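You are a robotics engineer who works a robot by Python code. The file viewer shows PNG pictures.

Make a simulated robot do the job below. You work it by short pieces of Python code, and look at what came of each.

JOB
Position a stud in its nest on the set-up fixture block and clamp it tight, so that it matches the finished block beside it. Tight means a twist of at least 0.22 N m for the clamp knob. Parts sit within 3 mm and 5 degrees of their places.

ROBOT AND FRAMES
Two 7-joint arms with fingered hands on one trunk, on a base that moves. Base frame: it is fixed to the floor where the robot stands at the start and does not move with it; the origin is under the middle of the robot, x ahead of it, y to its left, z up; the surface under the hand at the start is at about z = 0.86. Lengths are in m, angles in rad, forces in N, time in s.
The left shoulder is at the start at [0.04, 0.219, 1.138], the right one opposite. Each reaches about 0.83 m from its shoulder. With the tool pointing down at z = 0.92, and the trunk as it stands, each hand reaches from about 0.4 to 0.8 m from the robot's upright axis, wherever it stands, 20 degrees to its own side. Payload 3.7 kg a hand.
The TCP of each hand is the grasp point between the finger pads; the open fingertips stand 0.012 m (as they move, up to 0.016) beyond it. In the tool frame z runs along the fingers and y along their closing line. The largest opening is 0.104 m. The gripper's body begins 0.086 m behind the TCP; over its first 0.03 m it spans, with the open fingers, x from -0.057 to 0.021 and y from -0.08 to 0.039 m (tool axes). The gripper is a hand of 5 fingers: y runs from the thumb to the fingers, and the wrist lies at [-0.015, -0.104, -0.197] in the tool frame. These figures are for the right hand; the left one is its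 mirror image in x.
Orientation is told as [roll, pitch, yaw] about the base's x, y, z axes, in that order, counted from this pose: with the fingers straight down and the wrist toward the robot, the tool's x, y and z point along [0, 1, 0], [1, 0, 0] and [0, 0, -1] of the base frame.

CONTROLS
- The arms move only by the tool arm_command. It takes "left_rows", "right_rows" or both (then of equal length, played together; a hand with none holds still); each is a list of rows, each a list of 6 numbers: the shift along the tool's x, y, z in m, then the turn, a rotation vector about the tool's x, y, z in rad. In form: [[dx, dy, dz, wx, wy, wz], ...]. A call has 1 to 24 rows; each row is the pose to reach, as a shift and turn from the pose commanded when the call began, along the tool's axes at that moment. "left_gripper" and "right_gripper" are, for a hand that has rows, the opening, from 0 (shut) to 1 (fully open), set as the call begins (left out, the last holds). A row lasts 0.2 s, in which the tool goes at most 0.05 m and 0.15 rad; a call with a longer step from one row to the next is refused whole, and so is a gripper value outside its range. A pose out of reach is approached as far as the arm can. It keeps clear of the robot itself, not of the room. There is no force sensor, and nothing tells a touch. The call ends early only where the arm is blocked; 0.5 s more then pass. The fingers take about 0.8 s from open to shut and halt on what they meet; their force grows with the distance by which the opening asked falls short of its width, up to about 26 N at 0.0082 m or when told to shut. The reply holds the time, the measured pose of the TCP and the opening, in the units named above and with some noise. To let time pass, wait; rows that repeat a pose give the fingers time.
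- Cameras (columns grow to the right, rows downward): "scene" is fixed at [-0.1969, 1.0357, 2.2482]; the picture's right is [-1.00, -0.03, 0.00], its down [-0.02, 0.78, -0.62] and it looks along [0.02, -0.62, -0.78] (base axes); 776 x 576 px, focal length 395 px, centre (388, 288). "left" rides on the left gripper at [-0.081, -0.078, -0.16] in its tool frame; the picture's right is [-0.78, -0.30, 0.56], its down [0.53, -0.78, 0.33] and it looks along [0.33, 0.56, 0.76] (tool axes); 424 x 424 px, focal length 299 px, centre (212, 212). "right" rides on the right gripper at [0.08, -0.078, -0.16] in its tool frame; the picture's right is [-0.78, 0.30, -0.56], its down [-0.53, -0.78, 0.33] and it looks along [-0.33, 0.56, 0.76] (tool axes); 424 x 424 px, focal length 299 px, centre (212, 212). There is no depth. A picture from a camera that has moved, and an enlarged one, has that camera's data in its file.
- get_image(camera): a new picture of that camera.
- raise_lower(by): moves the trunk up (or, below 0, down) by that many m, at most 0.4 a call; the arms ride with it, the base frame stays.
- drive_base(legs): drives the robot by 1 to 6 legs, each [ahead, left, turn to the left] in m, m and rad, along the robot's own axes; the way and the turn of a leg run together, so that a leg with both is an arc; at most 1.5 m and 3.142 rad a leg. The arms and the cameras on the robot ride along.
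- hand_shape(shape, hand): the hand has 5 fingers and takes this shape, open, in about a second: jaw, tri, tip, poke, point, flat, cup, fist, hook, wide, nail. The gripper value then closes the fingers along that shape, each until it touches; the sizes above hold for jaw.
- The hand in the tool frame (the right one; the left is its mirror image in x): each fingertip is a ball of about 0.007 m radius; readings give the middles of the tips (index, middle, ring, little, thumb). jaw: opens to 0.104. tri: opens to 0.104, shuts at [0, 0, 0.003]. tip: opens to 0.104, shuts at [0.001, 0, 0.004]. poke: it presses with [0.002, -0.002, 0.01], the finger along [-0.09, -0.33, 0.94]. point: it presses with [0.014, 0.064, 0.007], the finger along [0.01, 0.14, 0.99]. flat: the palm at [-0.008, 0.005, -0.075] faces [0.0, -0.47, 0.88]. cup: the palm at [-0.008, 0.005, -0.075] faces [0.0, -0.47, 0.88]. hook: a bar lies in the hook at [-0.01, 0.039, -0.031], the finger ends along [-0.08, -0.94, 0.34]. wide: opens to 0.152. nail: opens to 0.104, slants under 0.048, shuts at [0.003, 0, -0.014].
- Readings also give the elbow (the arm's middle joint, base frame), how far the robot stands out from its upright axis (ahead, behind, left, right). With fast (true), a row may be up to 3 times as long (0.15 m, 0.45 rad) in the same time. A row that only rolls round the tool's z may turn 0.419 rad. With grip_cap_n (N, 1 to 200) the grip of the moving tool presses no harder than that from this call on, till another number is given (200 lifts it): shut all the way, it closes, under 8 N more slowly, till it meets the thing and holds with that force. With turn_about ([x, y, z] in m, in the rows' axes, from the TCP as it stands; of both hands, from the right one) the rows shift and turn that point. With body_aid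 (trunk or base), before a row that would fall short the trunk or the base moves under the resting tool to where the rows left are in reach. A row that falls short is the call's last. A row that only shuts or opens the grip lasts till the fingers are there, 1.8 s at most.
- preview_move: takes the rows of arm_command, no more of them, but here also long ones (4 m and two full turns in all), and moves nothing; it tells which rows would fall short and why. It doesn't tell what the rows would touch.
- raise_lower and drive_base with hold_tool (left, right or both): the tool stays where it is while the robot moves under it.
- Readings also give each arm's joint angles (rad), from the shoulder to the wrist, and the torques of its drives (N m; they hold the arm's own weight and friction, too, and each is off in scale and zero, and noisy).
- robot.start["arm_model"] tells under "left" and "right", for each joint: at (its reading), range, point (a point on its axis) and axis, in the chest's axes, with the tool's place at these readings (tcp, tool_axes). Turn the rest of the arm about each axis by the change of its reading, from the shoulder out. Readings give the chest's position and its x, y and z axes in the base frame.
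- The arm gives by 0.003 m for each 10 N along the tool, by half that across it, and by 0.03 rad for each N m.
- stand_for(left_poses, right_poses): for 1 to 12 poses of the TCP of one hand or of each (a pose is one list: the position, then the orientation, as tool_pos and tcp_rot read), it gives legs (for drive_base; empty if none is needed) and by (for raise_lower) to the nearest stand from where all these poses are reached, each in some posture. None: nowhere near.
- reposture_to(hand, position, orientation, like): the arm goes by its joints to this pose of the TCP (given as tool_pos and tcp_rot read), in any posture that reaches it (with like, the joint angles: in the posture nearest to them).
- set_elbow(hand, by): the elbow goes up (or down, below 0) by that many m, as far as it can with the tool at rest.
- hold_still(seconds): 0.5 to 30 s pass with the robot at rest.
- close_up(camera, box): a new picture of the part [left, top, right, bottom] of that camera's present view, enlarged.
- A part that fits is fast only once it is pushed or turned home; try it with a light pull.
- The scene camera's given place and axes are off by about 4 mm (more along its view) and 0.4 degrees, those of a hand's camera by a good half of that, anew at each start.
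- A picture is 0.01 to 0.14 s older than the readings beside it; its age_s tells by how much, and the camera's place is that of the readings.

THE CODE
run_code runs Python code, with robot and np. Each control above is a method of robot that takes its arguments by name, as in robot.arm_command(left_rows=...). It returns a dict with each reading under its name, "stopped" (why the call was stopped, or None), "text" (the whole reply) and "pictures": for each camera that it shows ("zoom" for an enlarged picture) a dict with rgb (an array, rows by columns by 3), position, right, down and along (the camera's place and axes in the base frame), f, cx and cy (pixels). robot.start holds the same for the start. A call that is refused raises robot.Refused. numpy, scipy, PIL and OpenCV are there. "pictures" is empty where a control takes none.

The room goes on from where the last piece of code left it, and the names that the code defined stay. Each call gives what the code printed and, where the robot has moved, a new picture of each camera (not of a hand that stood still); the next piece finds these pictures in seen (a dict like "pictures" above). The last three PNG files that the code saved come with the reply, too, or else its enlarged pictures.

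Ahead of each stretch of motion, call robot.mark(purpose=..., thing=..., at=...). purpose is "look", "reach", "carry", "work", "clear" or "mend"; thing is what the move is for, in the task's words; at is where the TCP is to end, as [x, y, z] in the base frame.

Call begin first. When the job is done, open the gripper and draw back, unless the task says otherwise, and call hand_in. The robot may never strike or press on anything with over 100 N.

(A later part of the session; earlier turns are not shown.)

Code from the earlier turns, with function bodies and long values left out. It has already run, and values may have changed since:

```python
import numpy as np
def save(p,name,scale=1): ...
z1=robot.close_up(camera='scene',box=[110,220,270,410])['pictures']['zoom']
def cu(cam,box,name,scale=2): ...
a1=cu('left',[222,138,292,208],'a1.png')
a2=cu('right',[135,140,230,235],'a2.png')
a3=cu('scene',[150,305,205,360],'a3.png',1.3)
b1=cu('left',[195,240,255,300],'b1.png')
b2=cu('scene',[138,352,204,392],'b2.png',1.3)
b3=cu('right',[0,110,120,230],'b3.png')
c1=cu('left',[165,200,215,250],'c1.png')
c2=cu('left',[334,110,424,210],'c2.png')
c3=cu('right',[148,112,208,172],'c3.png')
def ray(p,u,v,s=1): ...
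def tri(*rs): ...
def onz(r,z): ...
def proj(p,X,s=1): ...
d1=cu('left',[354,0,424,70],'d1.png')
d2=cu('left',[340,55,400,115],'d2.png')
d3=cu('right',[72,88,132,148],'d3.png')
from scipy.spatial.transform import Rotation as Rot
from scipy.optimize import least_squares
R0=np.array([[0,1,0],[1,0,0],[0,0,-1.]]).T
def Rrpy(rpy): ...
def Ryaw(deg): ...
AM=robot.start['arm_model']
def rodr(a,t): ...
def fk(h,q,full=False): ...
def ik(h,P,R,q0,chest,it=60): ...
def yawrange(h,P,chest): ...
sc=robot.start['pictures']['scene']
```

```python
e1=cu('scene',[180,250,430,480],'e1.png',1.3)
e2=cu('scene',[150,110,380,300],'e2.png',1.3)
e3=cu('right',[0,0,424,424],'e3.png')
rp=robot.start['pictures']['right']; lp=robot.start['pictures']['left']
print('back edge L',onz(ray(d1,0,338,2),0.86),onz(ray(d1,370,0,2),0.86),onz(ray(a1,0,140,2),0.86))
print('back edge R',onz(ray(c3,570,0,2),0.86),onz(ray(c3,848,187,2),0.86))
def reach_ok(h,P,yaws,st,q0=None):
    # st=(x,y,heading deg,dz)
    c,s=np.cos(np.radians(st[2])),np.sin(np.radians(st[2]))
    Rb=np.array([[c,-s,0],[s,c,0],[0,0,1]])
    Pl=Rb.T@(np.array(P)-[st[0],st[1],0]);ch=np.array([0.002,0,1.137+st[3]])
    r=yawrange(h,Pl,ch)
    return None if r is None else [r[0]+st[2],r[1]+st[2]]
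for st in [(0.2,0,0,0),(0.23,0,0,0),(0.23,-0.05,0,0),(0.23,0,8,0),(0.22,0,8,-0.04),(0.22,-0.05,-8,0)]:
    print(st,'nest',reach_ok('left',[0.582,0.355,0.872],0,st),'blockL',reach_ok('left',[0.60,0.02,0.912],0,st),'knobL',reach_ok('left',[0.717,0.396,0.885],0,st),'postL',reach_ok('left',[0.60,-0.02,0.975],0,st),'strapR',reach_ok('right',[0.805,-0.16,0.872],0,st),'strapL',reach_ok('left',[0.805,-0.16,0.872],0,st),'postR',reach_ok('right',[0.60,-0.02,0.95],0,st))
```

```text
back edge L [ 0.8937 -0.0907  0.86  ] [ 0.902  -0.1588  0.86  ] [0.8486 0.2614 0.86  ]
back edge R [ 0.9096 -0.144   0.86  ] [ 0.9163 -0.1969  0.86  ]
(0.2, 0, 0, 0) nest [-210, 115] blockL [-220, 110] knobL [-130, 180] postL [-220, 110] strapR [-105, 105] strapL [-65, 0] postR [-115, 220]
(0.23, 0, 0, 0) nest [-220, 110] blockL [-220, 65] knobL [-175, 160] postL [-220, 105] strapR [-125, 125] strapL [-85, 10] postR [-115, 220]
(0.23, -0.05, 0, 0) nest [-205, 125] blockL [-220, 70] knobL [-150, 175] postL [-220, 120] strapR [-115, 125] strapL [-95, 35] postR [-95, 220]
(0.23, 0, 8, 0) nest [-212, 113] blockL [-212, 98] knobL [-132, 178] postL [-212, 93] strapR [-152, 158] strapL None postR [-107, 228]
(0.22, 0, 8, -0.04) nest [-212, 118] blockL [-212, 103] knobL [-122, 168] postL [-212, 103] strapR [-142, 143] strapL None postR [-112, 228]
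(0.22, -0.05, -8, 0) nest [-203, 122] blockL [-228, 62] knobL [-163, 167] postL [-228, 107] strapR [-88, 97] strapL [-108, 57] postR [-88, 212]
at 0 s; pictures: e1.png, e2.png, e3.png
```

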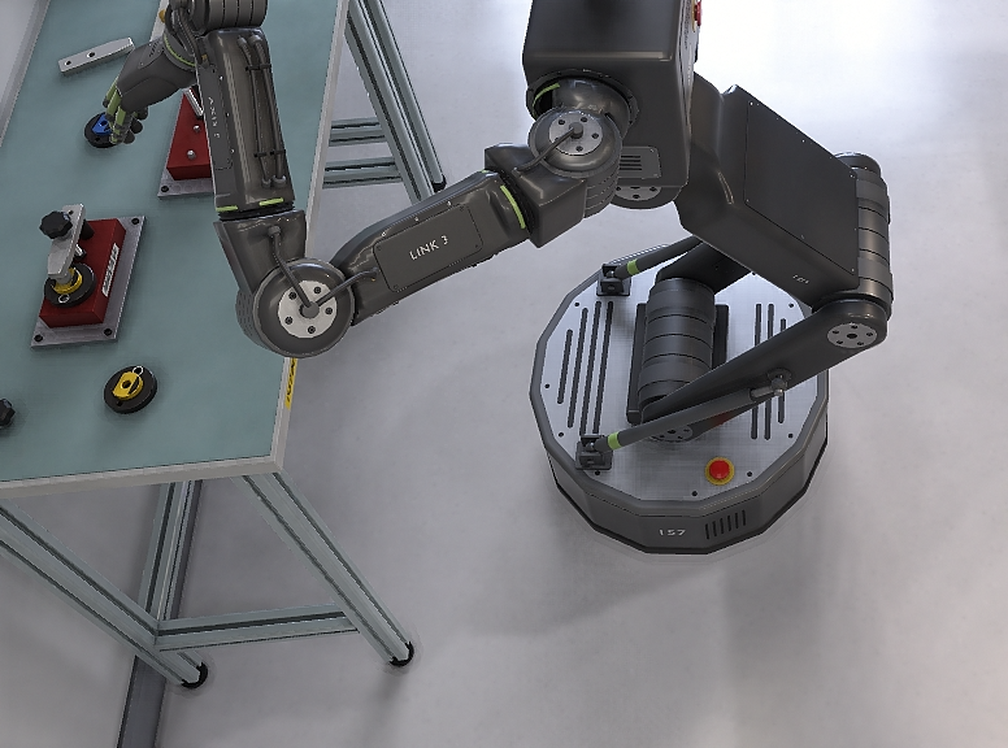

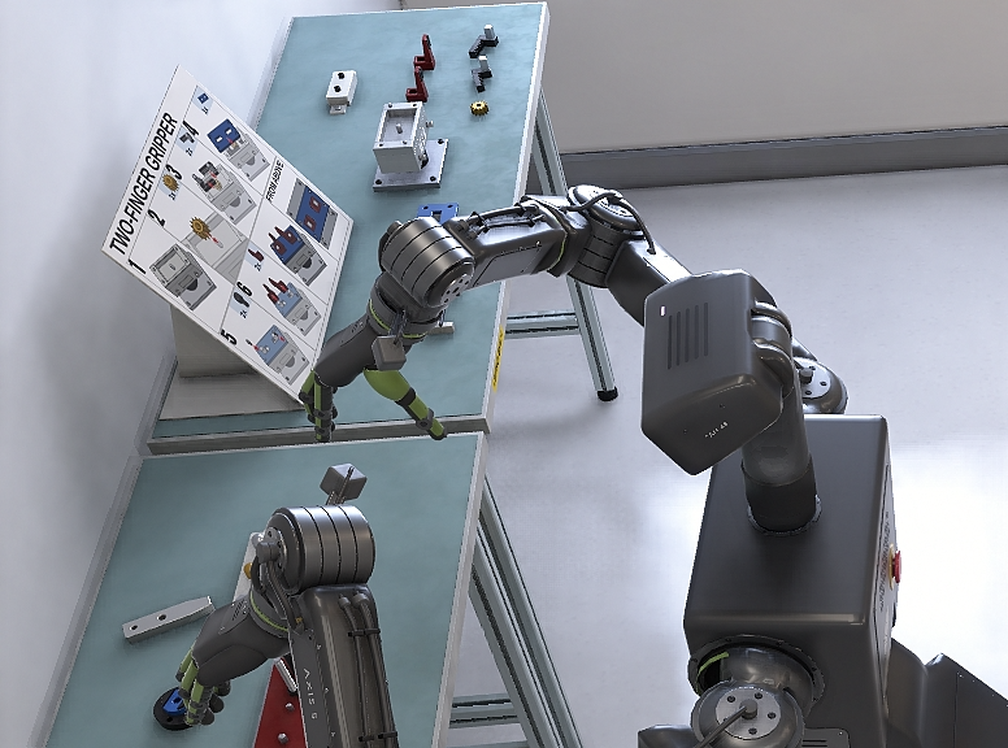

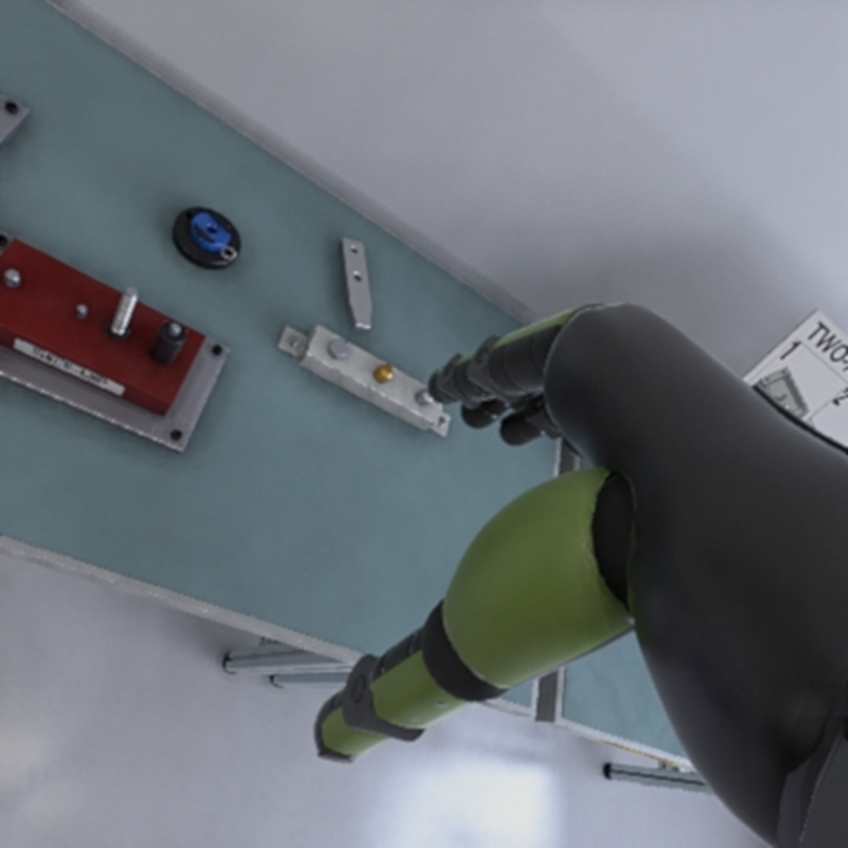

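```python
def rel_row(P0,Rc,P,R):
    return np.r_[Rc.T@(np.array(P)-P0),Rot.from_matrix(Rc.T@R).as_rotvec()].tolist()
def preview(h,wps,P0,yaw0,shift=np.zeros(3)):
    rows=[];py=yaw0;pp=np.array(P0);lab=[]
    for P,y in wps:
        P=np.array(P)-shift
        n=max(1,int(np.ceil(abs(y-py)/90)))
        for k in range(1,n+1):
            rows.append(rel_row(np.array(P0),Ryaw(yaw0),pp+(P-pp)*k/n,Ryaw(py+(y-py)*k/n)));lab.append((len(rows),(pp+(P-pp)*k/n+shift).round(3).tolist(),round(py+(y-py)*k/n)))
        pp=P;py=y
    r=robot.preview_move(**{h+'_rows':rows})
    print(lab);print(r['text']);return r
PL=np.array(robot.start['left_tool_pos']);PR=np.array(robot.start['right_tool_pos'])
sh=np.array([0.23,-0.05,0])
r=preview('left',[([0.582,0.355,0.95],-155),([0.582,0.355,0.872],-155),([0.582,0.355,0.98],-155),([0.597,0.02,0.99],42),([0.597,0.02,0.912],42),([0.597,0.02,1.0],42),([0.803,-0.163,0.98],-59),([0.803,-0.163,0.872],-59),([0.803,-0.163,1.0],-59),([0.6,-0.02,1.0],-173),([0.6,-0.02,0.945],-173)],PL,0,sh)
r=preview('left',[([0.717,0.396,0.95],0),([0.717,0.396,0.88],0),([0.717,0.396,1.03],0),([0.6,-0.02,1.03],50),([0.6,-0.02,0.975],50),([0.6,-0.02,0.975],80),([0.6,-0.02,0.975],-150),([0.6,-0.02,0.975],-180),([0.6,-0.02,0.975],-210)],PL,0,sh)
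r=preview('right',[([0.722,-0.262,0.95],20),([0.722,-0.262,0.905],20),([0.722,-0.262,1.0],20),([0.597,0.02,1.0],60),([0.597,0.02,0.93],60),([0.597,0.02,0.93],140)],PR,0,sh)
```

```text
[(1, [0.625, 0.257, 1.071], -78), (2, [0.582, 0.355, 0.95], -155), (3, [0.582, 0.355, 0.872], -155), (4, [0.582, 0.355, 0.98], -155), (5, [0.587, 0.243, 0.983], -89), (6, [0.592, 0.132, 0.987], -24), (7, [0.597, 0.02, 0.99], 42), (8, [0.597, 0.02, 0.912], 42), (9, [0.597, 0.02, 1.0], 42), (10, [0.7, -0.072, 0.99], -8), (11, [0.803, -0.163, 0.98], -59), (12, [0.803, -0.163, 0.872], -59), (13, [0.803, -0.163, 1.0], -59), (14, [0.702, -0.092, 1.0], -116), (15, [0.6, -0.02, 1.0], -173), (16, [0.6, -0.02, 0.945], -173)]
every row is in reach
left fingertips at the last pose, as now bent (base frame): [[0.31, 0.029, 0.944], [0.311, 0.012, 0.943], [0.312, -0.005, 0.947], [0.317, -0.02, 0.966], [0.427, 0.037, 0.945]]
[(1, [0.717, 0.396, 0.95], 0), (2, [0.717, 0.396, 0.88], 0), (3, [0.717, 0.396, 1.03], 0), (4, [0.6, -0.02, 1.03], 50), (5, [0.6, -0.02, 0.975], 50), (6, [0.6, -0.02, 0.975], 80), (7, [0.6, -0.02, 0.975], 3), (8, [0.6, -0.02, 0.975], -73), (9, [0.6, -0.02, 0.975], -150), (10, [0.6, -0.02, 0.975], -180), (11, [0.6, -0.02, 0.975], -210)]
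left hand would fall short: row 11 (row 11: the arm would meet the robot's body; short by 0.0 m and 0.576 rad; another posture of the arm reaches the last pose; with body_aid the robot looks for a place from which the rows are in reach)
left fingertips at the last pose, as now bent (base frame): [[0.321, 0.064, 0.974], [0.312, 0.05, 0.973], [0.303, 0.035, 0.977], [0.298, 0.021, 0.996], [0.42, 0.0, 0.975]]
[(1, [0.722, -0.262, 0.95], 20), (2, [0.722, -0.262, 0.905], 20), (3, [0.722, -0.262, 1.0], 20), (4, [0.597, 0.02, 1.0], 60), (5, [0.597, 0.02, 0.93], 60), (6, [0.597, 0.02, 0.93], 140)]
every row is in reach
right fingertips at the last pose, as now bent (base frame): [[0.318, 0.103, 0.928], [0.328, 0.117, 0.927], [0.339, 0.13, 0.931], [0.35, 0.14, 0.95], [0.411, 0.032, 0.928]]
at 0 s; pictures: scene
```

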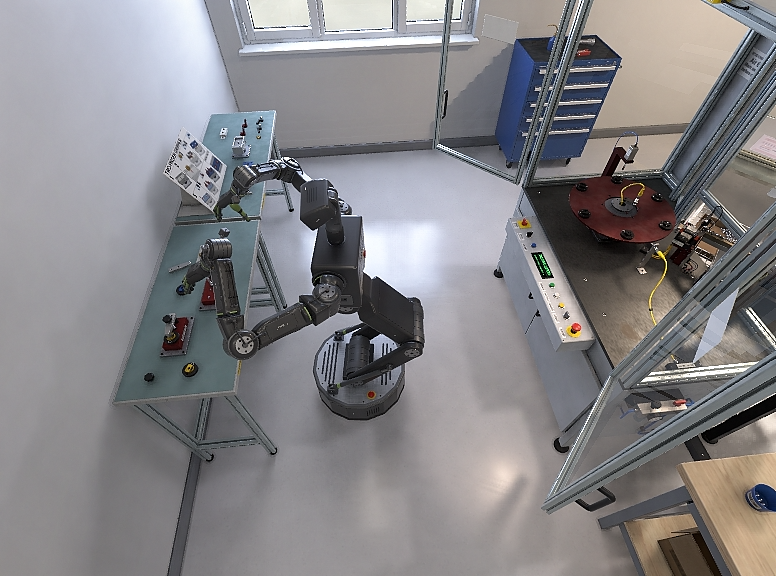

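```python
LOG=[]
def show(r,h=None):
    for k in r:
        if k in('text','pictures'): continue
        if h and (k.startswith('left') or k.startswith('right')) and not k.startswith(h): continue
        if 'axes' in k or 'stands' in k or 'travel' in k: continue
        print(k,r[k])
robot.mark(purpose='reach',thing='yellow nest',at=[0.582,0.355,0.872])
r1=robot.drive_base(legs=[[0.23,-0.05,0]]);show(r1)
r2=robot.hand_shape(shape='tri',hand='left');show(r2)
LOG+= [r1,r2]
```

```text
stopped None
time 2.5
left_tool_pos [0.6669, 0.1549, 1.1915]
left_tcp_rot [-0.001, 0.003, -0.01]
left_opening 0.1037
left_shape jaw
left_fingertips [[-0.0061, 0.0589, 0.0037], [0.0107, 0.0598, 0.0039], [0.028, 0.0604, 0.0004], [0.0427, 0.0577, -0.0188], [-0.0002, -0.0574, 0.0021]]
left_joint angles [1.749, 0.78, -0.86, 1.909, 1.363, -2.012, 0.965]
left_joint torques [13.77, -1.13, 4.02, -0.64, -0.54, 0.34, 0.03]
left_elbow [0.4981, 0.3793, 1.193]
right_tool_pos [0.6917, -0.2175, 1.1585]
right_tcp_rot [-0.002, 0.005, -0.009]
right_opening 0.1036
right_shape jaw
right_fingertips [[0.0067, 0.0578, 0.0021], [-0.0106, 0.0591, 0.0041], [-0.0278, 0.0586, -0.0002], [-0.0431, 0.0571, -0.0184], [-0.0001, -0.0586, 0.0019]]
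right_joint angles [1.861, 0.745, -1.164, 1.897, 1.372, -1.801, 1.079]
right_joint torques [13.87, -0.9, 5.49, -2.07, -0.71, 0.28, 0.0]
right_elbow [0.4991, -0.4725, 1.2155]
robot x, y, heading [0.2284, -0.0507, -0.008]
chest position [0.2308, -0.0495, 1.1367]
stopped None
time 3.4
left_tool_pos [0.6667, 0.1552, 1.1916]
left_tcp_rot [-0.001, 0.003, -0.01]
left_opening 0.102
left_shape tri
left_fingertips [[-0.009, 0.0586, 0.0031], [0.0091, 0.0589, 0.004], [0.0251, -0.0072, -0.0526], [0.0373, -0.0092, -0.0571], [-0.0002, -0.0574, 0.0021]]
left_joint angles [1.749, 0.78, -0.862, 1.909, 1.361, -2.012, 0.963]
left_joint torques [13.58, -2.09, 3.71, -0.99, -0.65, 0.41, -0.04]
left_elbow [0.4981, 0.3793, 1.193]
right_tool_pos [0.6915, -0.2174, 1.1586]
right_tcp_rot [-0.002, 0.003, -0.009]
right_opening 0.1036
right_shape jaw
right_fingertips [[0.0067, 0.0578, 0.0021], [-0.0106, 0.0591, 0.0041], [-0.0278, 0.0586, -0.0002], [-0.0431, 0.0571, -0.0184], [-0.0001, -0.0586, 0.0019]]
right_joint angles [1.861, 0.745, -1.164, 1.897, 1.372, -1.801, 1.077]
right_joint torques [13.38, -1.14, 5.34, -2.39, -0.79, 0.39, -0.04]
right_elbow [0.4991, -0.4725, 1.2155]
robot x, y, heading [0.2283, -0.0506, -0.008]
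chest position [0.2304, -0.0494, 1.1367]
at 3 s; pictures: scene, right, left
```

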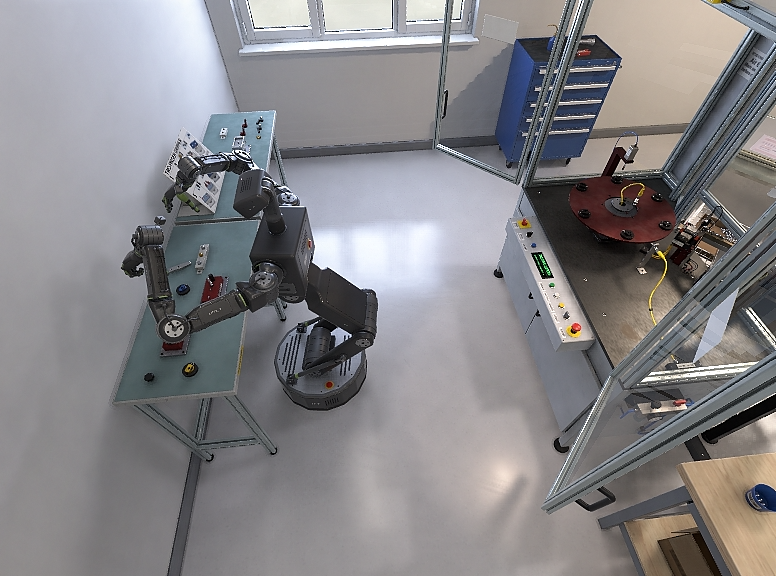

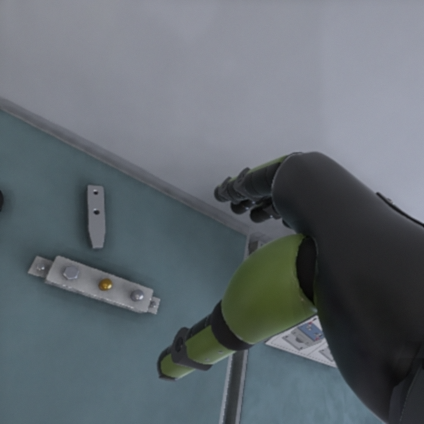

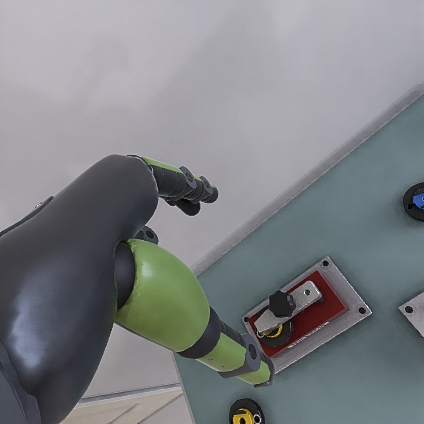

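```python
f1=cu('right',[20,220,170,370],'f1.png')
f2=cu('right',[55,175,135,255],'f2.png')
f3=cu('scene',[172,238,236,312],'f3.png',1.5)
def campose_in_tool(p,r,h):
    R=Rrpy(r[h+'_tcp_rot']);P=np.array(r[h+'_tool_pos'])
    return R.T@(p['position']-P),R.T@p['right'],R.T@p['down'],R.T@p['along']
print(campose_in_tool(f1,r2,'right'));print(campose_in_tool(rp,robot.start,'right'))
print(campose_in_tool(seen['left'],r2,'left'));print(campose_in_tool(lp,robot.start,'left'))
g=robot.get_image(camera='left');print(g.keys(),g['text'])
```

```text
(array([ 0.0802, -0.0782, -0.1607]), array([-0.7776,  0.2958, -0.5548]), array([-0.5345, -0.7758,  0.3353]), array([-0.3313,  0.5573,  0.7614]))
(array([ 0.0818, -0.0778, -0.1587]), array([-0.7759,  0.296 , -0.5571]), array([-0.5358, -0.7756,  0.3341]), array([-0.3332,  0.5576,  0.7604]))
(array([-0.0822, -0.0766, -0.1598]), array([-0.7779, -0.2938,  0.5554]), array([ 0.5323, -0.7778,  0.3343]), array([0.3337, 0.5558, 0.7615]))
(array([-0.0812, -0.075 , -0.1583]), array([-0.7768, -0.2947,  0.5565]), array([ 0.5331, -0.7781,  0.3321]), array([0.3352, 0.5546, 0.7615]))
dict_keys(['stopped', 'text', 'taken', 'pictures']) taken
at 3 s; pictures: f1.png, f2.png, f3.png
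```

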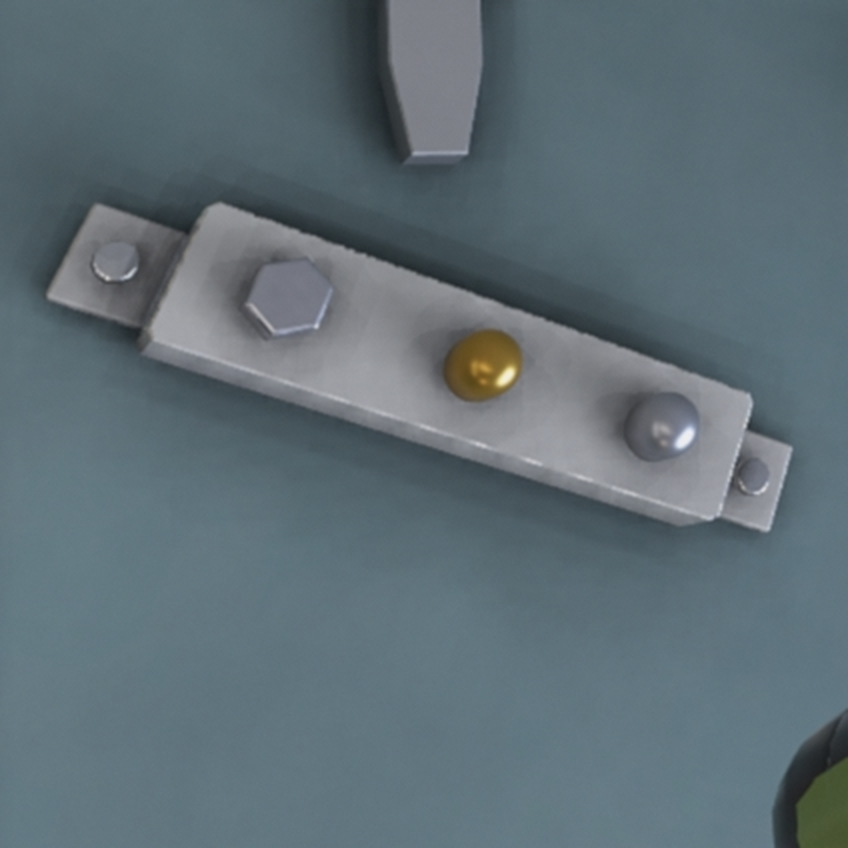

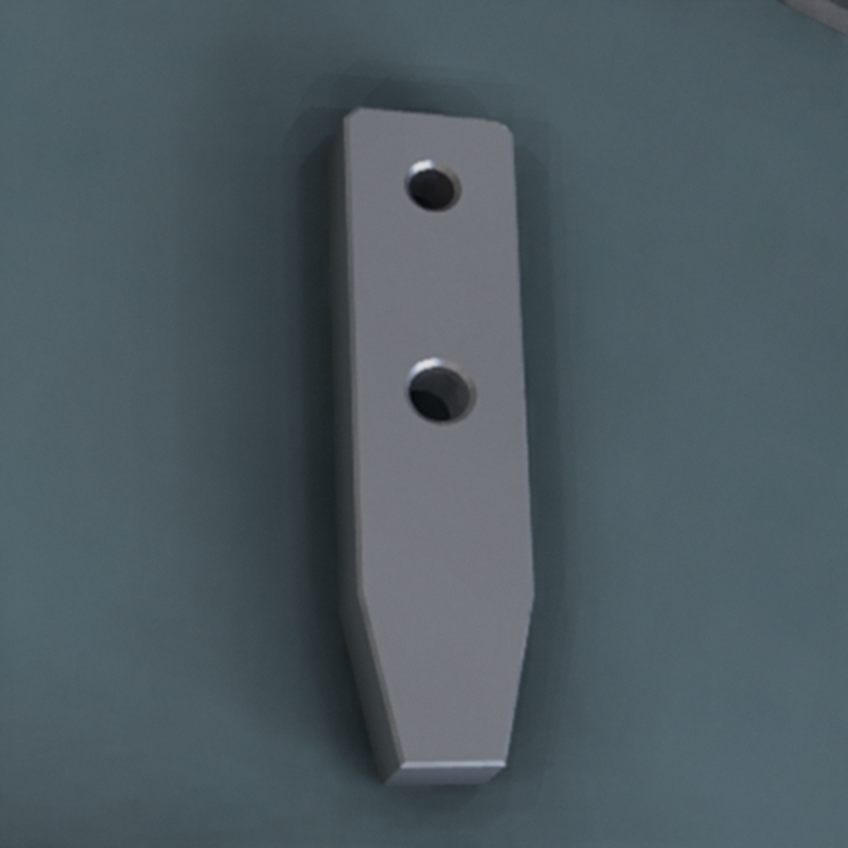

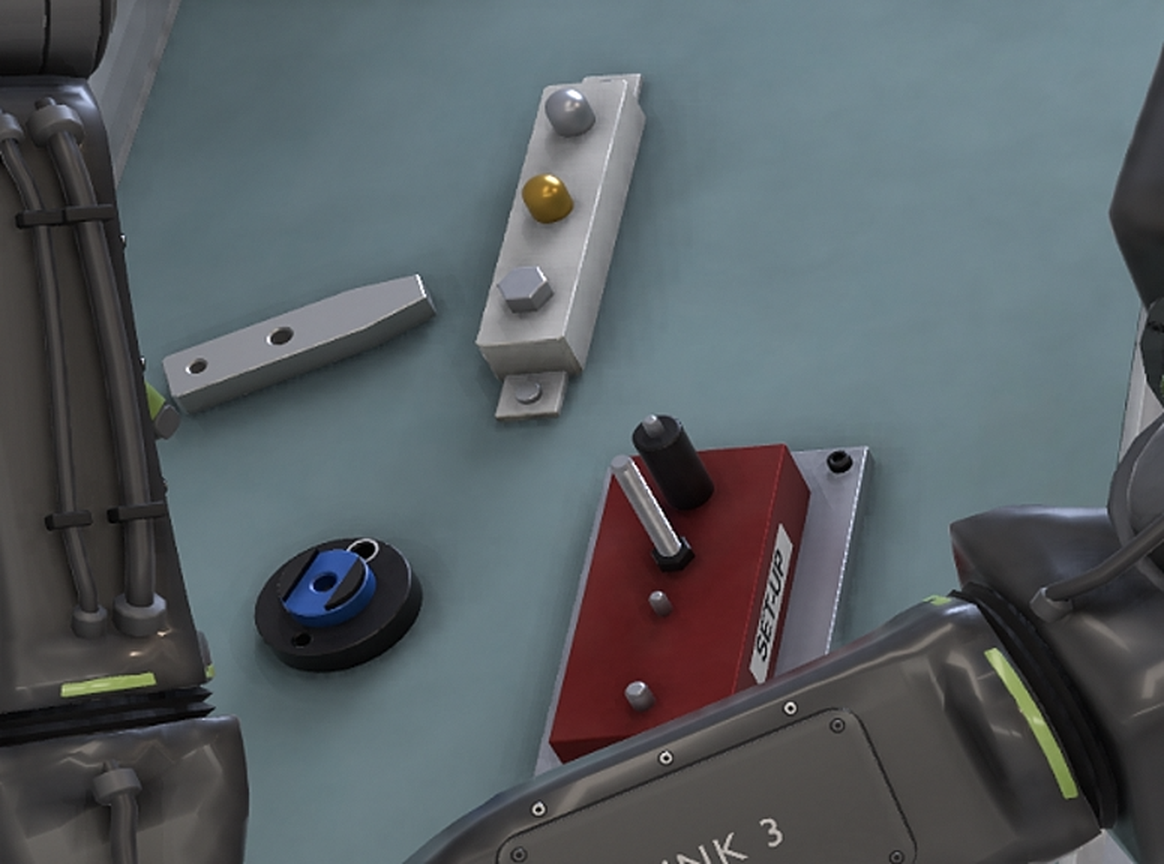

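```python
g1=cu('left',[235,245,380,390],'g1.png')
g2=cu('left',[248,290,308,350],'g2.png')
g3=cu('right',[115,275,165,325],'g3.png')
```

```text
at 3 s; pictures: g1.png, g2.png, g3.png
```

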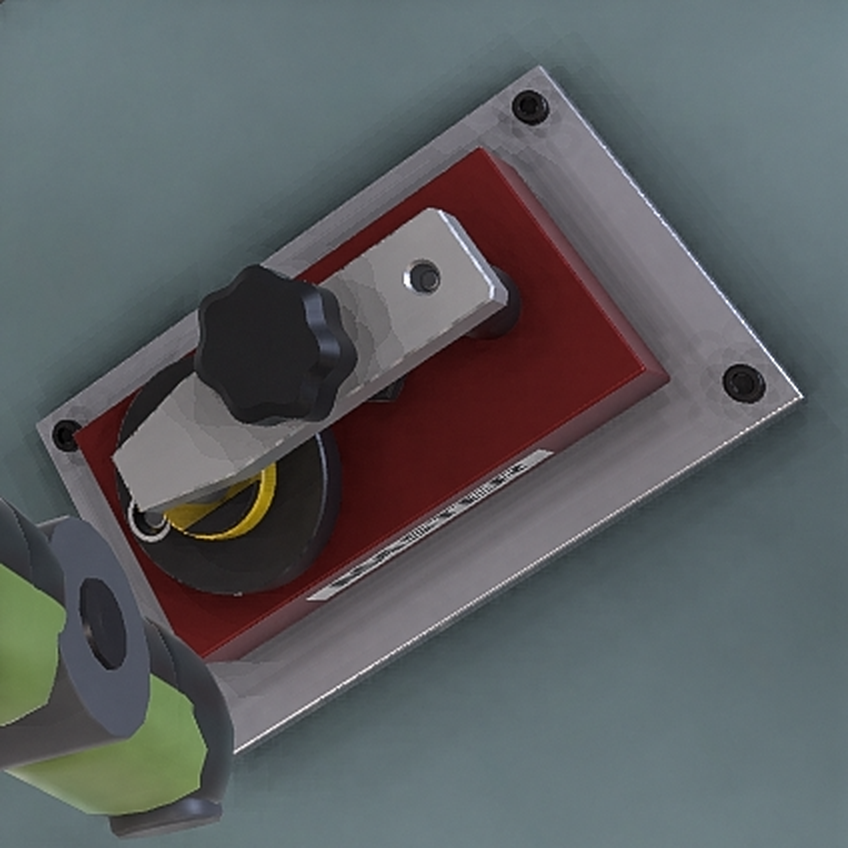

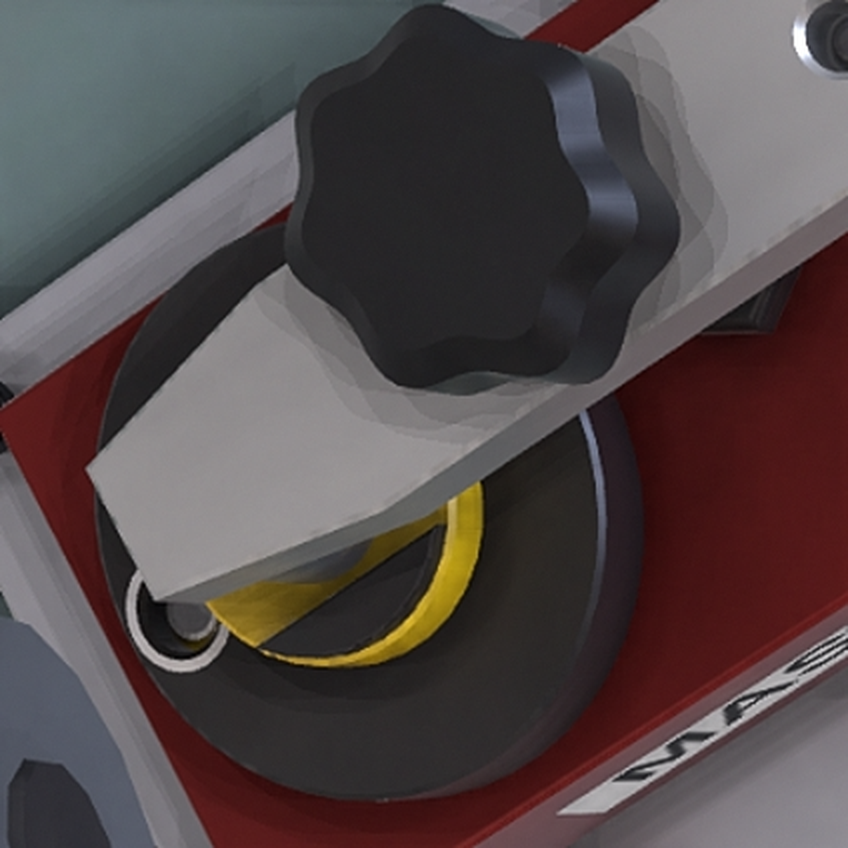

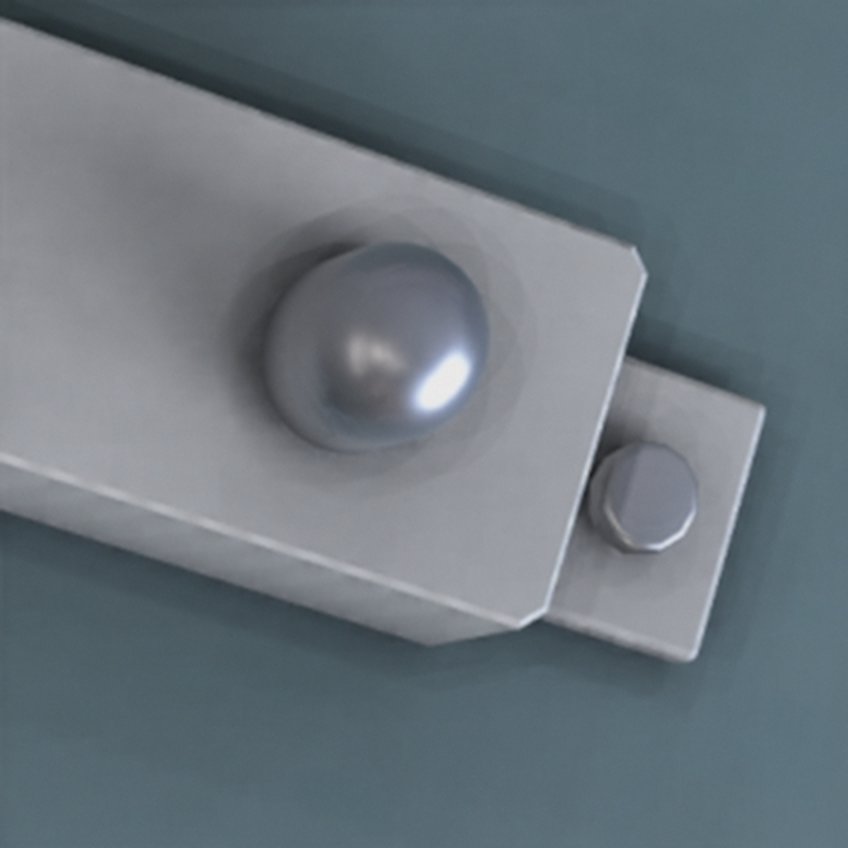

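```python
for nm,p in [('L0',lp),('L1',seen['left']),('L1z',g1),('L1z2',g2),('L1g',g['pictures']['left']),('R0',rp),('R1',seen['right']),('R1z',f1),('R1z',g3)]:
    print(nm,p['position'],p['along'],p['right'],p['age_s'])
print(np.linalg.norm(lp['position']-rp['position']),np.linalg.norm(g1['position']-f1['position']))
print(np.linalg.norm(np.array(robot.start['left_tool_pos'])-robot.start['right_tool_pos']),np.linalg.norm(np.array(r2['left_tool_pos'])-r2['right_tool_pos']))
print(r1.keys(), r1['pictures'].keys())
for k,p in r1['pictures'].items(): print(k,p['position'],p['along'])
for r in (robot.start,r1,r2):
    for h in ('left','right'):
        p,R=fk(h,r[h+'_joint angles']);C=np.array(r['chest axes']).T
        print(h,C@p+r['chest position'],r[h+'_tool_pos'],Rot.from_matrix(C@R@R0.T).as_euler('xyz'),r[h+'_tcp_rot'])
```

```text
L0 [0.3625 0.1277 1.3503] [ 0.5541  0.332  -0.7633] [-0.2981 -0.777  -0.5544] 0.031
L1 [0.5898 0.0739 1.3517] [ 0.5568  0.3274 -0.7635] [-0.3032 -0.7755 -0.5537] 0.031
L1z [0.5898 0.0739 1.3517] [ 0.5568  0.3274 -0.7635] [-0.3032 -0.7755 -0.5537] 0.031
L1z2 [0.5898 0.0739 1.3517] [ 0.5568  0.3274 -0.7635] [-0.3032 -0.7755 -0.5537] 0.031
L1g [0.5898 0.0739 1.3517] [ 0.5568  0.3274 -0.7635] [-0.3032 -0.7755 -0.5537] 0.031
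R0 [ 0.3873 -0.0818  1.3189] [ 0.5543 -0.3341 -0.7624] [ 0.2953 -0.7773  0.5554] 0.03
R1 [ 0.6145 -0.1362  1.3194] [ 0.552  -0.3378 -0.7624] [ 0.2905 -0.7791  0.5555] 0.029
R1z [ 0.6145 -0.1362  1.3194] [ 0.552  -0.3378 -0.7624] [ 0.2905 -0.7791  0.5555] 0.029
R1z [ 0.6145 -0.1362  1.3194] [ 0.552  -0.3378 -0.7624] [ 0.2905 -0.7791  0.5555] 0.029
0.21328677877449417 0.2139985747616091
0.3744311018064605 0.3748797140417177
dict_keys(['stopped', 'text', 'time', 'left_tool_pos', 'left_tcp_rot', 'left_opening', 'left_shape', 'left_fingertips', 'left_joint angles', 'left_joint torques', 'left_elbow', 'right_tool_pos', 'right_tcp_rot', 'right_opening', 'right_shape', 'right_fingertips', 'right_joint angles', 'right_joint torques', 'right_elbow', 'trunk travel left (down, up)', 'robot x, y, heading', 'stands out', 'chest position', 'chest axes', 'pictures']) dict_keys([])
left [0.4362 0.2091 1.1935] [0.4374, 0.2084, 1.1917] [-0.0028 -0.0007 -0.0002] [-0.002, 0.002, -0.003]
right [ 0.4627 -0.163   1.1605] [0.4644, -0.1637, 1.1599] [ 0.0024 -0.0026 -0.0026] [0.001, 0.003, -0.003]
left [0.6653 0.1556 1.1932] [0.6669, 0.1549, 1.1915] [-0.003   0.0009 -0.0085] [-0.001, 0.003, -0.01]
right [ 0.6893 -0.2161  1.1602] [0.6917, -0.2175, 1.1585] [ 0.002   0.0009 -0.0094] [-0.002, 0.005, -0.009]
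left [0.6653 0.1559 1.1928] [0.6667, 0.1552, 1.1916] [-0.0002  0.0006 -0.0085] [-0.001, 0.003, -0.01]
right [ 0.6889 -0.2161  1.1603] [0.6915, -0.2174, 1.1586] [ 0.0007  0.0006 -0.0078] [-0.002, 0.003, -0.009]
at 3 s; pictures: none, as the robot has not moved
```

```python
OBS=[]  # (cam, pic, name, u, v, scale)
def ob(cam,p,s,**kw):
    for n,(u,v) in kw.items(): OBS.append((cam,p,n,u,v,s))
ob('left',c2,2,pinB=(476,399),pinS=(700,228),bFL=(291,376),bNL=(545,596),sFL=(222,457),sNL=(533,741))
ob('right',b3,2,pinB=(44,191),pinS=(288,312),post=(463,255),heel=(620,378),bFL=(53,63),bNR=(612,646),bFR=(728,409),sNR=(624,759),pNR=(646,815),sFL=(5,68))
ob('scene',f3,1.5,pinB=(636,689),pinS=(657,597),post=(621,463),heel=(651,420),bFL=(551,742),bNR=(786,445),sNR=(839,459),pNR=(867,447),stH=(197,366),stM=(280,336),stN1=(426,296),stN2=(417,275),blC=(324,580),blR=(363,550),rk1=(527,389),hex=(521,284))
ob('right',c3,2,stH=(412,182),stM=(437,375),stN1=(437,712),stN2=(523,730))
ob('left',d1,2,stH=(531,180),stM=(766,173))
ob('right',f2,2,stH=(433,185),stM=(441,391),stN1=(402,764),stN2=(505,764))
ob('left',d2,2,blC=(393,391),blR=(591,333));ob('right',d3,2,blC=(479,375),blR=(597,542))
ob('right',a2,2,rk1=(102,266),rk2=(768,625),hex=(310,301));ob('right',f1,2,rk1=(116,259),rk2=(754,473),hex=(291,295));ob('right',g3,2,rk2=(652,494))
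ob('left',a1,2,mH=(597,166),mR=(184,723),mN1=(113,545),mN2=(150,603),mK=(326,222),mFL=(75,677),mFR=(737,104),msFR=(833,94),msFL=(71,748))
ob('scene',a3,1.3,mH=(426,140),mR=(398,499),mN1=(329,398),mN2=(379,395),mK=(360,177),mFL=(295,575),msNR=(697,175),msFL=(290,663),sFL=(819,40),mNR=(619,166),mpNR=(735,156))
ob('left',g1,2,mH=(422,277),mFL=(75,437),mFR=(483,147),msFR=(529,104),msNR=(744,382),mNR=(645,369),mpNR=(803,397))
ob('left',g2,2,mR=(178,612),mN1=(87,468),mN2=(157,601),mK=(447,200))
ob('left',b1,2,nC=(383,418),nR=(552,380),nS=(283,482));ob('scene',b2,1.3,nC=(777,315),nR=(832,252),nS=(745,408),kT=(157,441),msFL=(364,96))
ob('left',c1,2,kT=(345,378))
def vkey(cam,p): return (cam,)+tuple(np.round(p['position'],4))+tuple(np.round(p['along'],4))
def camR(p):
    M=np.array([p['right'],p['down'],p['along']]).T;U,_,Vt=np.linalg.svd(M);return U@Vt
BA={}
def run_ba(verbose=True,sp=0.0007,sr=0.0012):
    views={};
    for cam,p,n,u,v,s in OBS: views.setdefault(vkey(cam,p),(cam,p))
    vk=list(views);names=[]
    rays={}
    for cam,p,n,u,v,s in OBS: rays.setdefault(n,{}).setdefault(vkey(cam,p),ray(p,u,v,s))
    names=[n for n in rays if len(rays[n])>=2]
    X0=np.array([BA['X'][n] if 'X' in BA and n in BA['X'] else tri(*rays[n].values())[0] for n in names])
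    cams=['left','right','scene'];nv=len(vk)
    obs=[o for o in OBS if o[2] in names]
    vi=np.array([vk.index(vkey(o[0],o[1])) for o in obs]);pi=np.array([names.index(o[2]) for o in obs])
    uv=np.array([[(o[3]/o[5]-o[1]['cx'])/o[1]['f'],(o[4]/o[5]-o[1]['cy'])/o[1]['f']] for o in obs]);w=np.array([o[1]['f']*o[5]/2.5 for o in obs])
    Rv=np.array([camR(views[k][1]) for k in vk]);Pv=np.array([views[k][1]['position'] for k in vk]);ci=np.array([cams.index(views[k][0]) for k in vk])
    def poses(x):
        he=x[:18].reshape(3,6);dv=x[18:18+6*nv].reshape(nv,6);d=he[ci]+dv
        return Pv+np.einsum('nij,nj->ni',Rv,d[:,:3]),Rv@Rot.from_rotvec(d[:,3:]).as_matrix(),he,dv
    sig_he=np.array([[.0025]*3+[.004]*3]*2+[[.004,.004,.008,.007,.007,.007]])
    sig_v=np.array([[sp]*3+[sr]*3 if c<2 else [1e-5]*6 for c in ci])
    def res(x):
        P,R,he,dv=poses(x);X=x[18+6*nv:].reshape(-1,3)
        c=np.einsum('nji,nj->ni',R[vi],X[pi]-P[vi])
        e=(c[:,:2]/c[:,2:]-uv)*w[:,None]
        return np.r_[e.ravel(),(he/sig_he).ravel(),(dv/sig_v).ravel()]
    x0=np.r_[np.zeros(18+6*nv),X0.ravel()]
    s=least_squares(res,x0,x_scale=1e-3,loss='soft_l1',f_scale=2.0)
    P,R,he,dv=poses(s.x);X=s.x[18+6*nv:].reshape(-1,3)
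    cov=np.linalg.inv(s.jac.T@s.jac);sd=np.sqrt(np.diag(cov))
    BA.update(X=dict(zip(names,X)),he=dict(zip(cams,he)),view={k:(P[i],R[i]) for i,k in enumerate(vk)},dv={k:dv[i] for i,k in enumerate(vk)},sd=dict(zip(names,sd[18+6*nv:].reshape(-1,3))))
    e=res(s.x)[:2*len(obs)].reshape(-1,2)*2.5
    print('rms px',np.sqrt((e**2).mean()))
    for o,ee in zip(obs,e):
        if np.linalg.norm(ee)>5: print('  outlier',o[0],o[2],o[3],o[4],ee.round(1))
    for i,c in enumerate(cams): print(c,he[i],sd[6*i:6*i+6])
    if verbose:
        for n in (names if verbose is True else verbose): print(n,BA['X'][n],BA['sd'][n])
def cor(cam,p):
    k=vkey(cam,p);q=dict(p)
    if k in BA['view']: P,R=BA['view'][k]
    else:
        R=camR(p);he=BA['he'][cam];P=p['position']+R@he[:3];R=R@Rot.from_rotvec(he[3:]).as_matrix()
    q.update(position=P,right=R[:,0],down=R[:,1],along=R[:,2]);return q
run_ba()
```

```text
rms px 0.7616846545172529
left [-0.0019  0.0006  0.0011  0.0023 -0.0043 -0.0014] [0.0021 0.0019 0.002  0.0029 0.0032 0.0025]
right [ 0.0014  0.0021 -0.0001 -0.0031  0.0013 -0.0014] [0.0022 0.0022 0.002  0.0032 0.0033 0.0029]
scene [-0.0013  0.0002  0.0013 -0.0038 -0.0014  0.0033] [0.0034 0.0036 0.0058 0.0024 0.0024 0.0031]
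pinB [0.5952 0.0427 0.9105] [0.0023 0.0023 0.0027]
pinS [0.6007 0.0003 0.91  ] [0.0023 0.0023 0.0028]
bFL [0.6247 0.0605 0.9002] [0.0023 0.0024 0.0028]
sFL [0.6333 0.0749 0.8732] [0.0024 0.0024 0.0028]
post [ 0.6038 -0.0239  0.9576] [0.0023 0.0023 0.0028]
heel [ 0.6075 -0.0556  0.9446] [0.0024 0.0023 0.0029]
bNR [ 0.5797 -0.0812  0.9007] [0.0024 0.0024 0.0031]
sNR [ 0.571  -0.0956  0.8752] [0.0025 0.0024 0.0033]
pNR [ 0.5644 -0.1057  0.8707] [0.0025 0.0025 0.0033]
stH [ 0.8403 -0.1399  0.8732] [0.0028 0.0026 0.0032]
stM [ 0.8131 -0.1564  0.8729] [0.0027 0.0026 0.0031]
stN1 [ 0.7622 -0.1786  0.8731] [0.0026 0.0026 0.0031]
stN2 [ 0.7695 -0.1906  0.8722] [0.0026 0.0026 0.0032]
blC [ 0.7465 -0.0266  0.8809] [0.0025 0.0024 0.0029]
blR [ 0.742  -0.0479  0.8734] [0.0025 0.0025 0.003 ]
rk1 [ 0.7086 -0.1339  0.8673] [0.0025 0.0025 0.0031]
hex [ 0.7136 -0.1698  0.8905] [0.0025 0.0025 0.0031]
rk2 [ 0.7298 -0.3009  0.8681] [0.0026 0.0028 0.0033]
mH [0.6914 0.1659 0.9482] [0.0024 0.0023 0.0027]
mR [0.679  0.2646 0.9117] [0.0024 0.0025 0.0027]
mN1 [0.6876 0.2528 0.9469] [0.0023 0.0024 0.0026]
mN2 [0.6737 0.2509 0.9476] [0.0023 0.0024 0.0026]
mK [0.6869 0.1975 0.9772] [0.0023 0.0023 0.0025]
mFL [0.7083 0.2823 0.8985] [0.0025 0.0025 0.0028]
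mFR [0.7256 0.148  0.8985] [0.0026 0.0024 0.0032]
msFR [0.7381 0.1361 0.8709] [0.0027 0.0025 0.0034]
msFL [0.716  0.2967 0.8726] [0.0026 0.0026 0.0029]
msNR [0.6556 0.1253 0.8719] [0.0024 0.0025 0.003 ]
mNR [0.6632 0.1402 0.8989] [0.0024 0.0024 0.0029]
mpNR [0.6479 0.1159 0.8688] [0.0024 0.0025 0.003 ]
nC [0.585  0.3592 0.8795] [0.0025 0.0026 0.0028]
nR [0.581  0.3378 0.8719] [0.0024 0.0026 0.0028]
nS [0.5885 0.3807 0.8714] [0.0025 0.0026 0.0028]
kT [0.7202 0.4004 0.8873] [0.0026 0.0027 0.003 ]
at 3 s; pictures: none, as the robot has not moved
```

```python
from scipy.spatial.transform import Slerp
CMD={'left':[np.array([0.6662,0.1554,1.1920]),Rrpy([0,0.001,-0.009])],'right':[np.array([0.6910,-0.2170,1.1590]),Rrpy([0,0.002,-0.009])]}
LAST={'r':r2}
def yaw_of(R,near=0):
    y=np.degrees(Rot.from_matrix(R@R0.T).as_euler('xyz')[2]);return y+360*np.round((near-y)/360)
YAW={'left':-0.5,'right':-0.5}
def prof(n,ramp=3):
    w=np.ones(n)
    for i in range(min(ramp,n//2)):
        w[i]=w[n-1-i]=(i+1)/(min(ramp,n//2)+1)
    return np.cumsum(w)/w.sum()
def send(h,poses,grip=None,cap=None,dry=False,other=None,**kw):
    args={}
    allp={h:poses}
    if other: allp.update(other)
    for hh,ps in allp.items():
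        P0,Rc=CMD[hh];rows=[];prev=np.zeros(3)
        for P,R in ps:
            row=rel_row(P0,Rc,P,R);rv=np.array(row[3:]);a=np.linalg.norm(rv)
            if a>1e-6:
                alt=rv*(1-2*np.pi/a)
                if np.linalg.norm(alt-prev)<np.linalg.norm(rv-prev): rv=alt
            prev=rv;rows.append(row[:3]+rv.tolist())
        args[hh+'_rows']=rows
    if dry:
        r=robot.preview_move(**args);print(r['text']);return r
    if grip is not None: args[h+'_gripper']=float(grip)
    if cap is not None: args['grip_cap_n']=cap
    args.update(kw)
    r=robot.arm_command(**args)
    for hh,ps in allp.items():
        for P,R in ps: YAW[hh]=yaw_of(R,YAW[hh])
        CMD[hh]=[np.array(ps[-1][0],float),ps[-1][1]]
    LAST['r']=r;LOG.append(r)
    for hh in allp: rep(r,hh)
    return r
def rep(r,h):
    Rm=Rrpy(r[h+'_tcp_rot'])
    print(f"t={r['time']} stop={r['stopped']} {h} pos",np.array(r[h+'_tool_pos']),'dP(mm)',((np.array(r[h+'_tool_pos'])-CMD[h][0])*1e3).round(1),'dR(mrad)',(Rot.from_matrix(Rm@CMD[h][1].T).as_rotvec()*1e3).round(1),'yaw',round(yaw_of(Rm,YAW[h]),1),'open',r[h+'_opening'])
    if r['stopped'] or 'short' in r['text']: print(r['text'])
def path(h,wps,n=None,vmax=0.035,wmax=0.14,ramp=3):
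    # wps: list of (P,yaw) ; smooth corner-cut polyline from the commanded pose
    P0,Rc=CMD[h];y0=YAW[h]
    tilt0=Rot.from_matrix(Rc@Ryaw(y0).T).as_rotvec()
    K=np.array([np.r_[P0,y0]]+[np.r_[P,y] for P,y in wps])
    if len(K)>2:
        for _ in range(3):
            Q=[K[0]]
            for i in range(len(K)-1):
                if i>0: Q.append(.75*K[i]+.25*K[i+1])
                if i<len(K)-2: Q.append(.25*K[i]+.75*K[i+1])
            Q.append(K[-1]);K=np.array(Q)
    d=np.maximum(np.linalg.norm(np.diff(K[:,:3],axis=0),axis=1)/vmax,np.radians(abs(np.diff(K[:,3])))/wmax)+1e-9
    S=np.r_[0,np.cumsum(d)]
    if n is None:
        n=1
        while np.diff(np.r_[0,prof(n,ramp)]).max()*S[-1]>1.0001: n+=1
    out=[]
    for s in prof(n,ramp):
        k=np.array([np.interp(s*S[-1],S,K[:,j]) for j in range(4)])
        out.append((k[:3],Rot.from_rotvec(tilt0*(1-s)).as_matrix()@Ryaw(k[3])))
    return out
q=cor('left',b1)
pts=np.array([onz(ray(q,u,v,2),0.8717) for u,v in [(243,450),(603,410),(440,222),(400,648),(300,293),(540,585),(285,590)]])
def circfit(p):
    A=np.c_[2*p[:,:2],np.ones(len(p))];s=np.linalg.lstsq(A,(p[:,:2]**2).sum(1),rcond=None)[0];return s[:2],np.sqrt(s[2]+s[0]**2+s[1]**2)
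print('flange',circfit(pts))
ps=path('left',[([0.585,0.359,0.94],-150)],wmax=0.145);print(len(ps))
send('left',ps,dry=True)
robot.mark(purpose='reach',thing='yellow nest',at=[0.585,0.359,0.872])
r=send('left',ps,grip=0.76);show(r,'left')
```

```text
flange (array([0.5845, 0.3588]), np.float64(0.02836640776286325))
21
every row is in reach
left fingertips at the last pose, as now bent (base frame): [[0.529, 0.336, 0.938], [0.537, 0.32, 0.937], [0.603, 0.339, 0.994], [0.61, 0.33, 0.998], [0.635, 0.387, 0.938]]
t=8.7 stop=None left pos [0.5844 0.3573 0.9394] dP(mm) [-0.6 -1.7 -0.6] dR(mrad) [-1.8  7.1 -2. ] yaw -150.1 open 0.0804
stopped None
time 8.7
left_tool_pos [0.5844, 0.3573, 0.9394]
left_tcp_rot [-0.002, -0.007, -2.62]
left_opening 0.0804
left_shape tri
left_fingertips [[-0.0095, 0.0455, 0.0038], [0.0095, 0.0464, 0.0038], [0.0246, -0.0072, -0.0557], [0.0361, -0.0079, -0.0614], [-0.0008, -0.0473, 0.003]]
left_joint angles [1.487, 1.232, -1.466, 1.511, 2.049, -2.026, -2.21]
left_joint torques [11.64, 0.37, 4.9, 0.48, 0.5, -0.42, 0.04]
left_elbow [0.3951, 0.4596, 1.1326]
left joints allow a turn about the tool's z of [0.873, -4.014]
robot x, y, heading [0.2283, -0.0506, -0.008]
chest position [0.2291, -0.0502, 1.1392]
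at 9 s; pictures: scene, left
```

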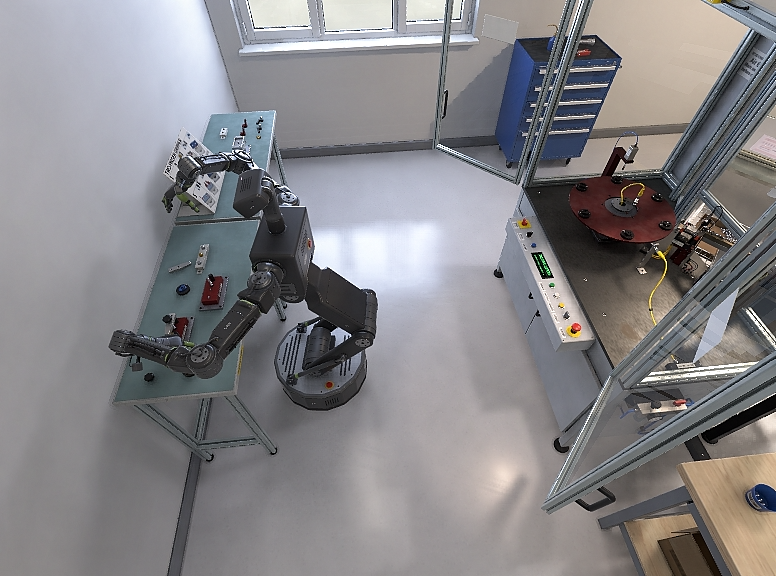

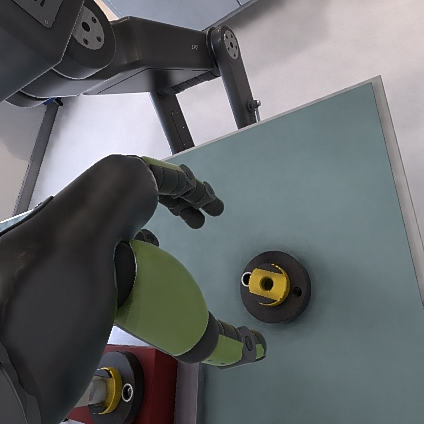

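```python
h1=cu('left',[230,242,320,332],'h1.png')
h2=cu('left',[65,344,145,424],'h2.png')
h3=cu('scene',[190,262,240,316],'h3.png',1.5)
q=cor('left',h1)
for n in ('nC','nR','nS'): print(n,proj(q,BA['X'][n],2))
q=cor('left',h2)
for n in ('mR','mN1','mN2'): print(n,proj(q,BA['X'][n],2))
```

```text
nC [318.0866 370.9926]
nR [141.4755 327.2452]
nS [600.481 445.543]
mR [647.7018 476.4114]
mN1 [ 95.8332 630.7096]
mN2 [128.6421 391.2366]
at 9 s; pictures: h1.png, h2.png, h3.png
```

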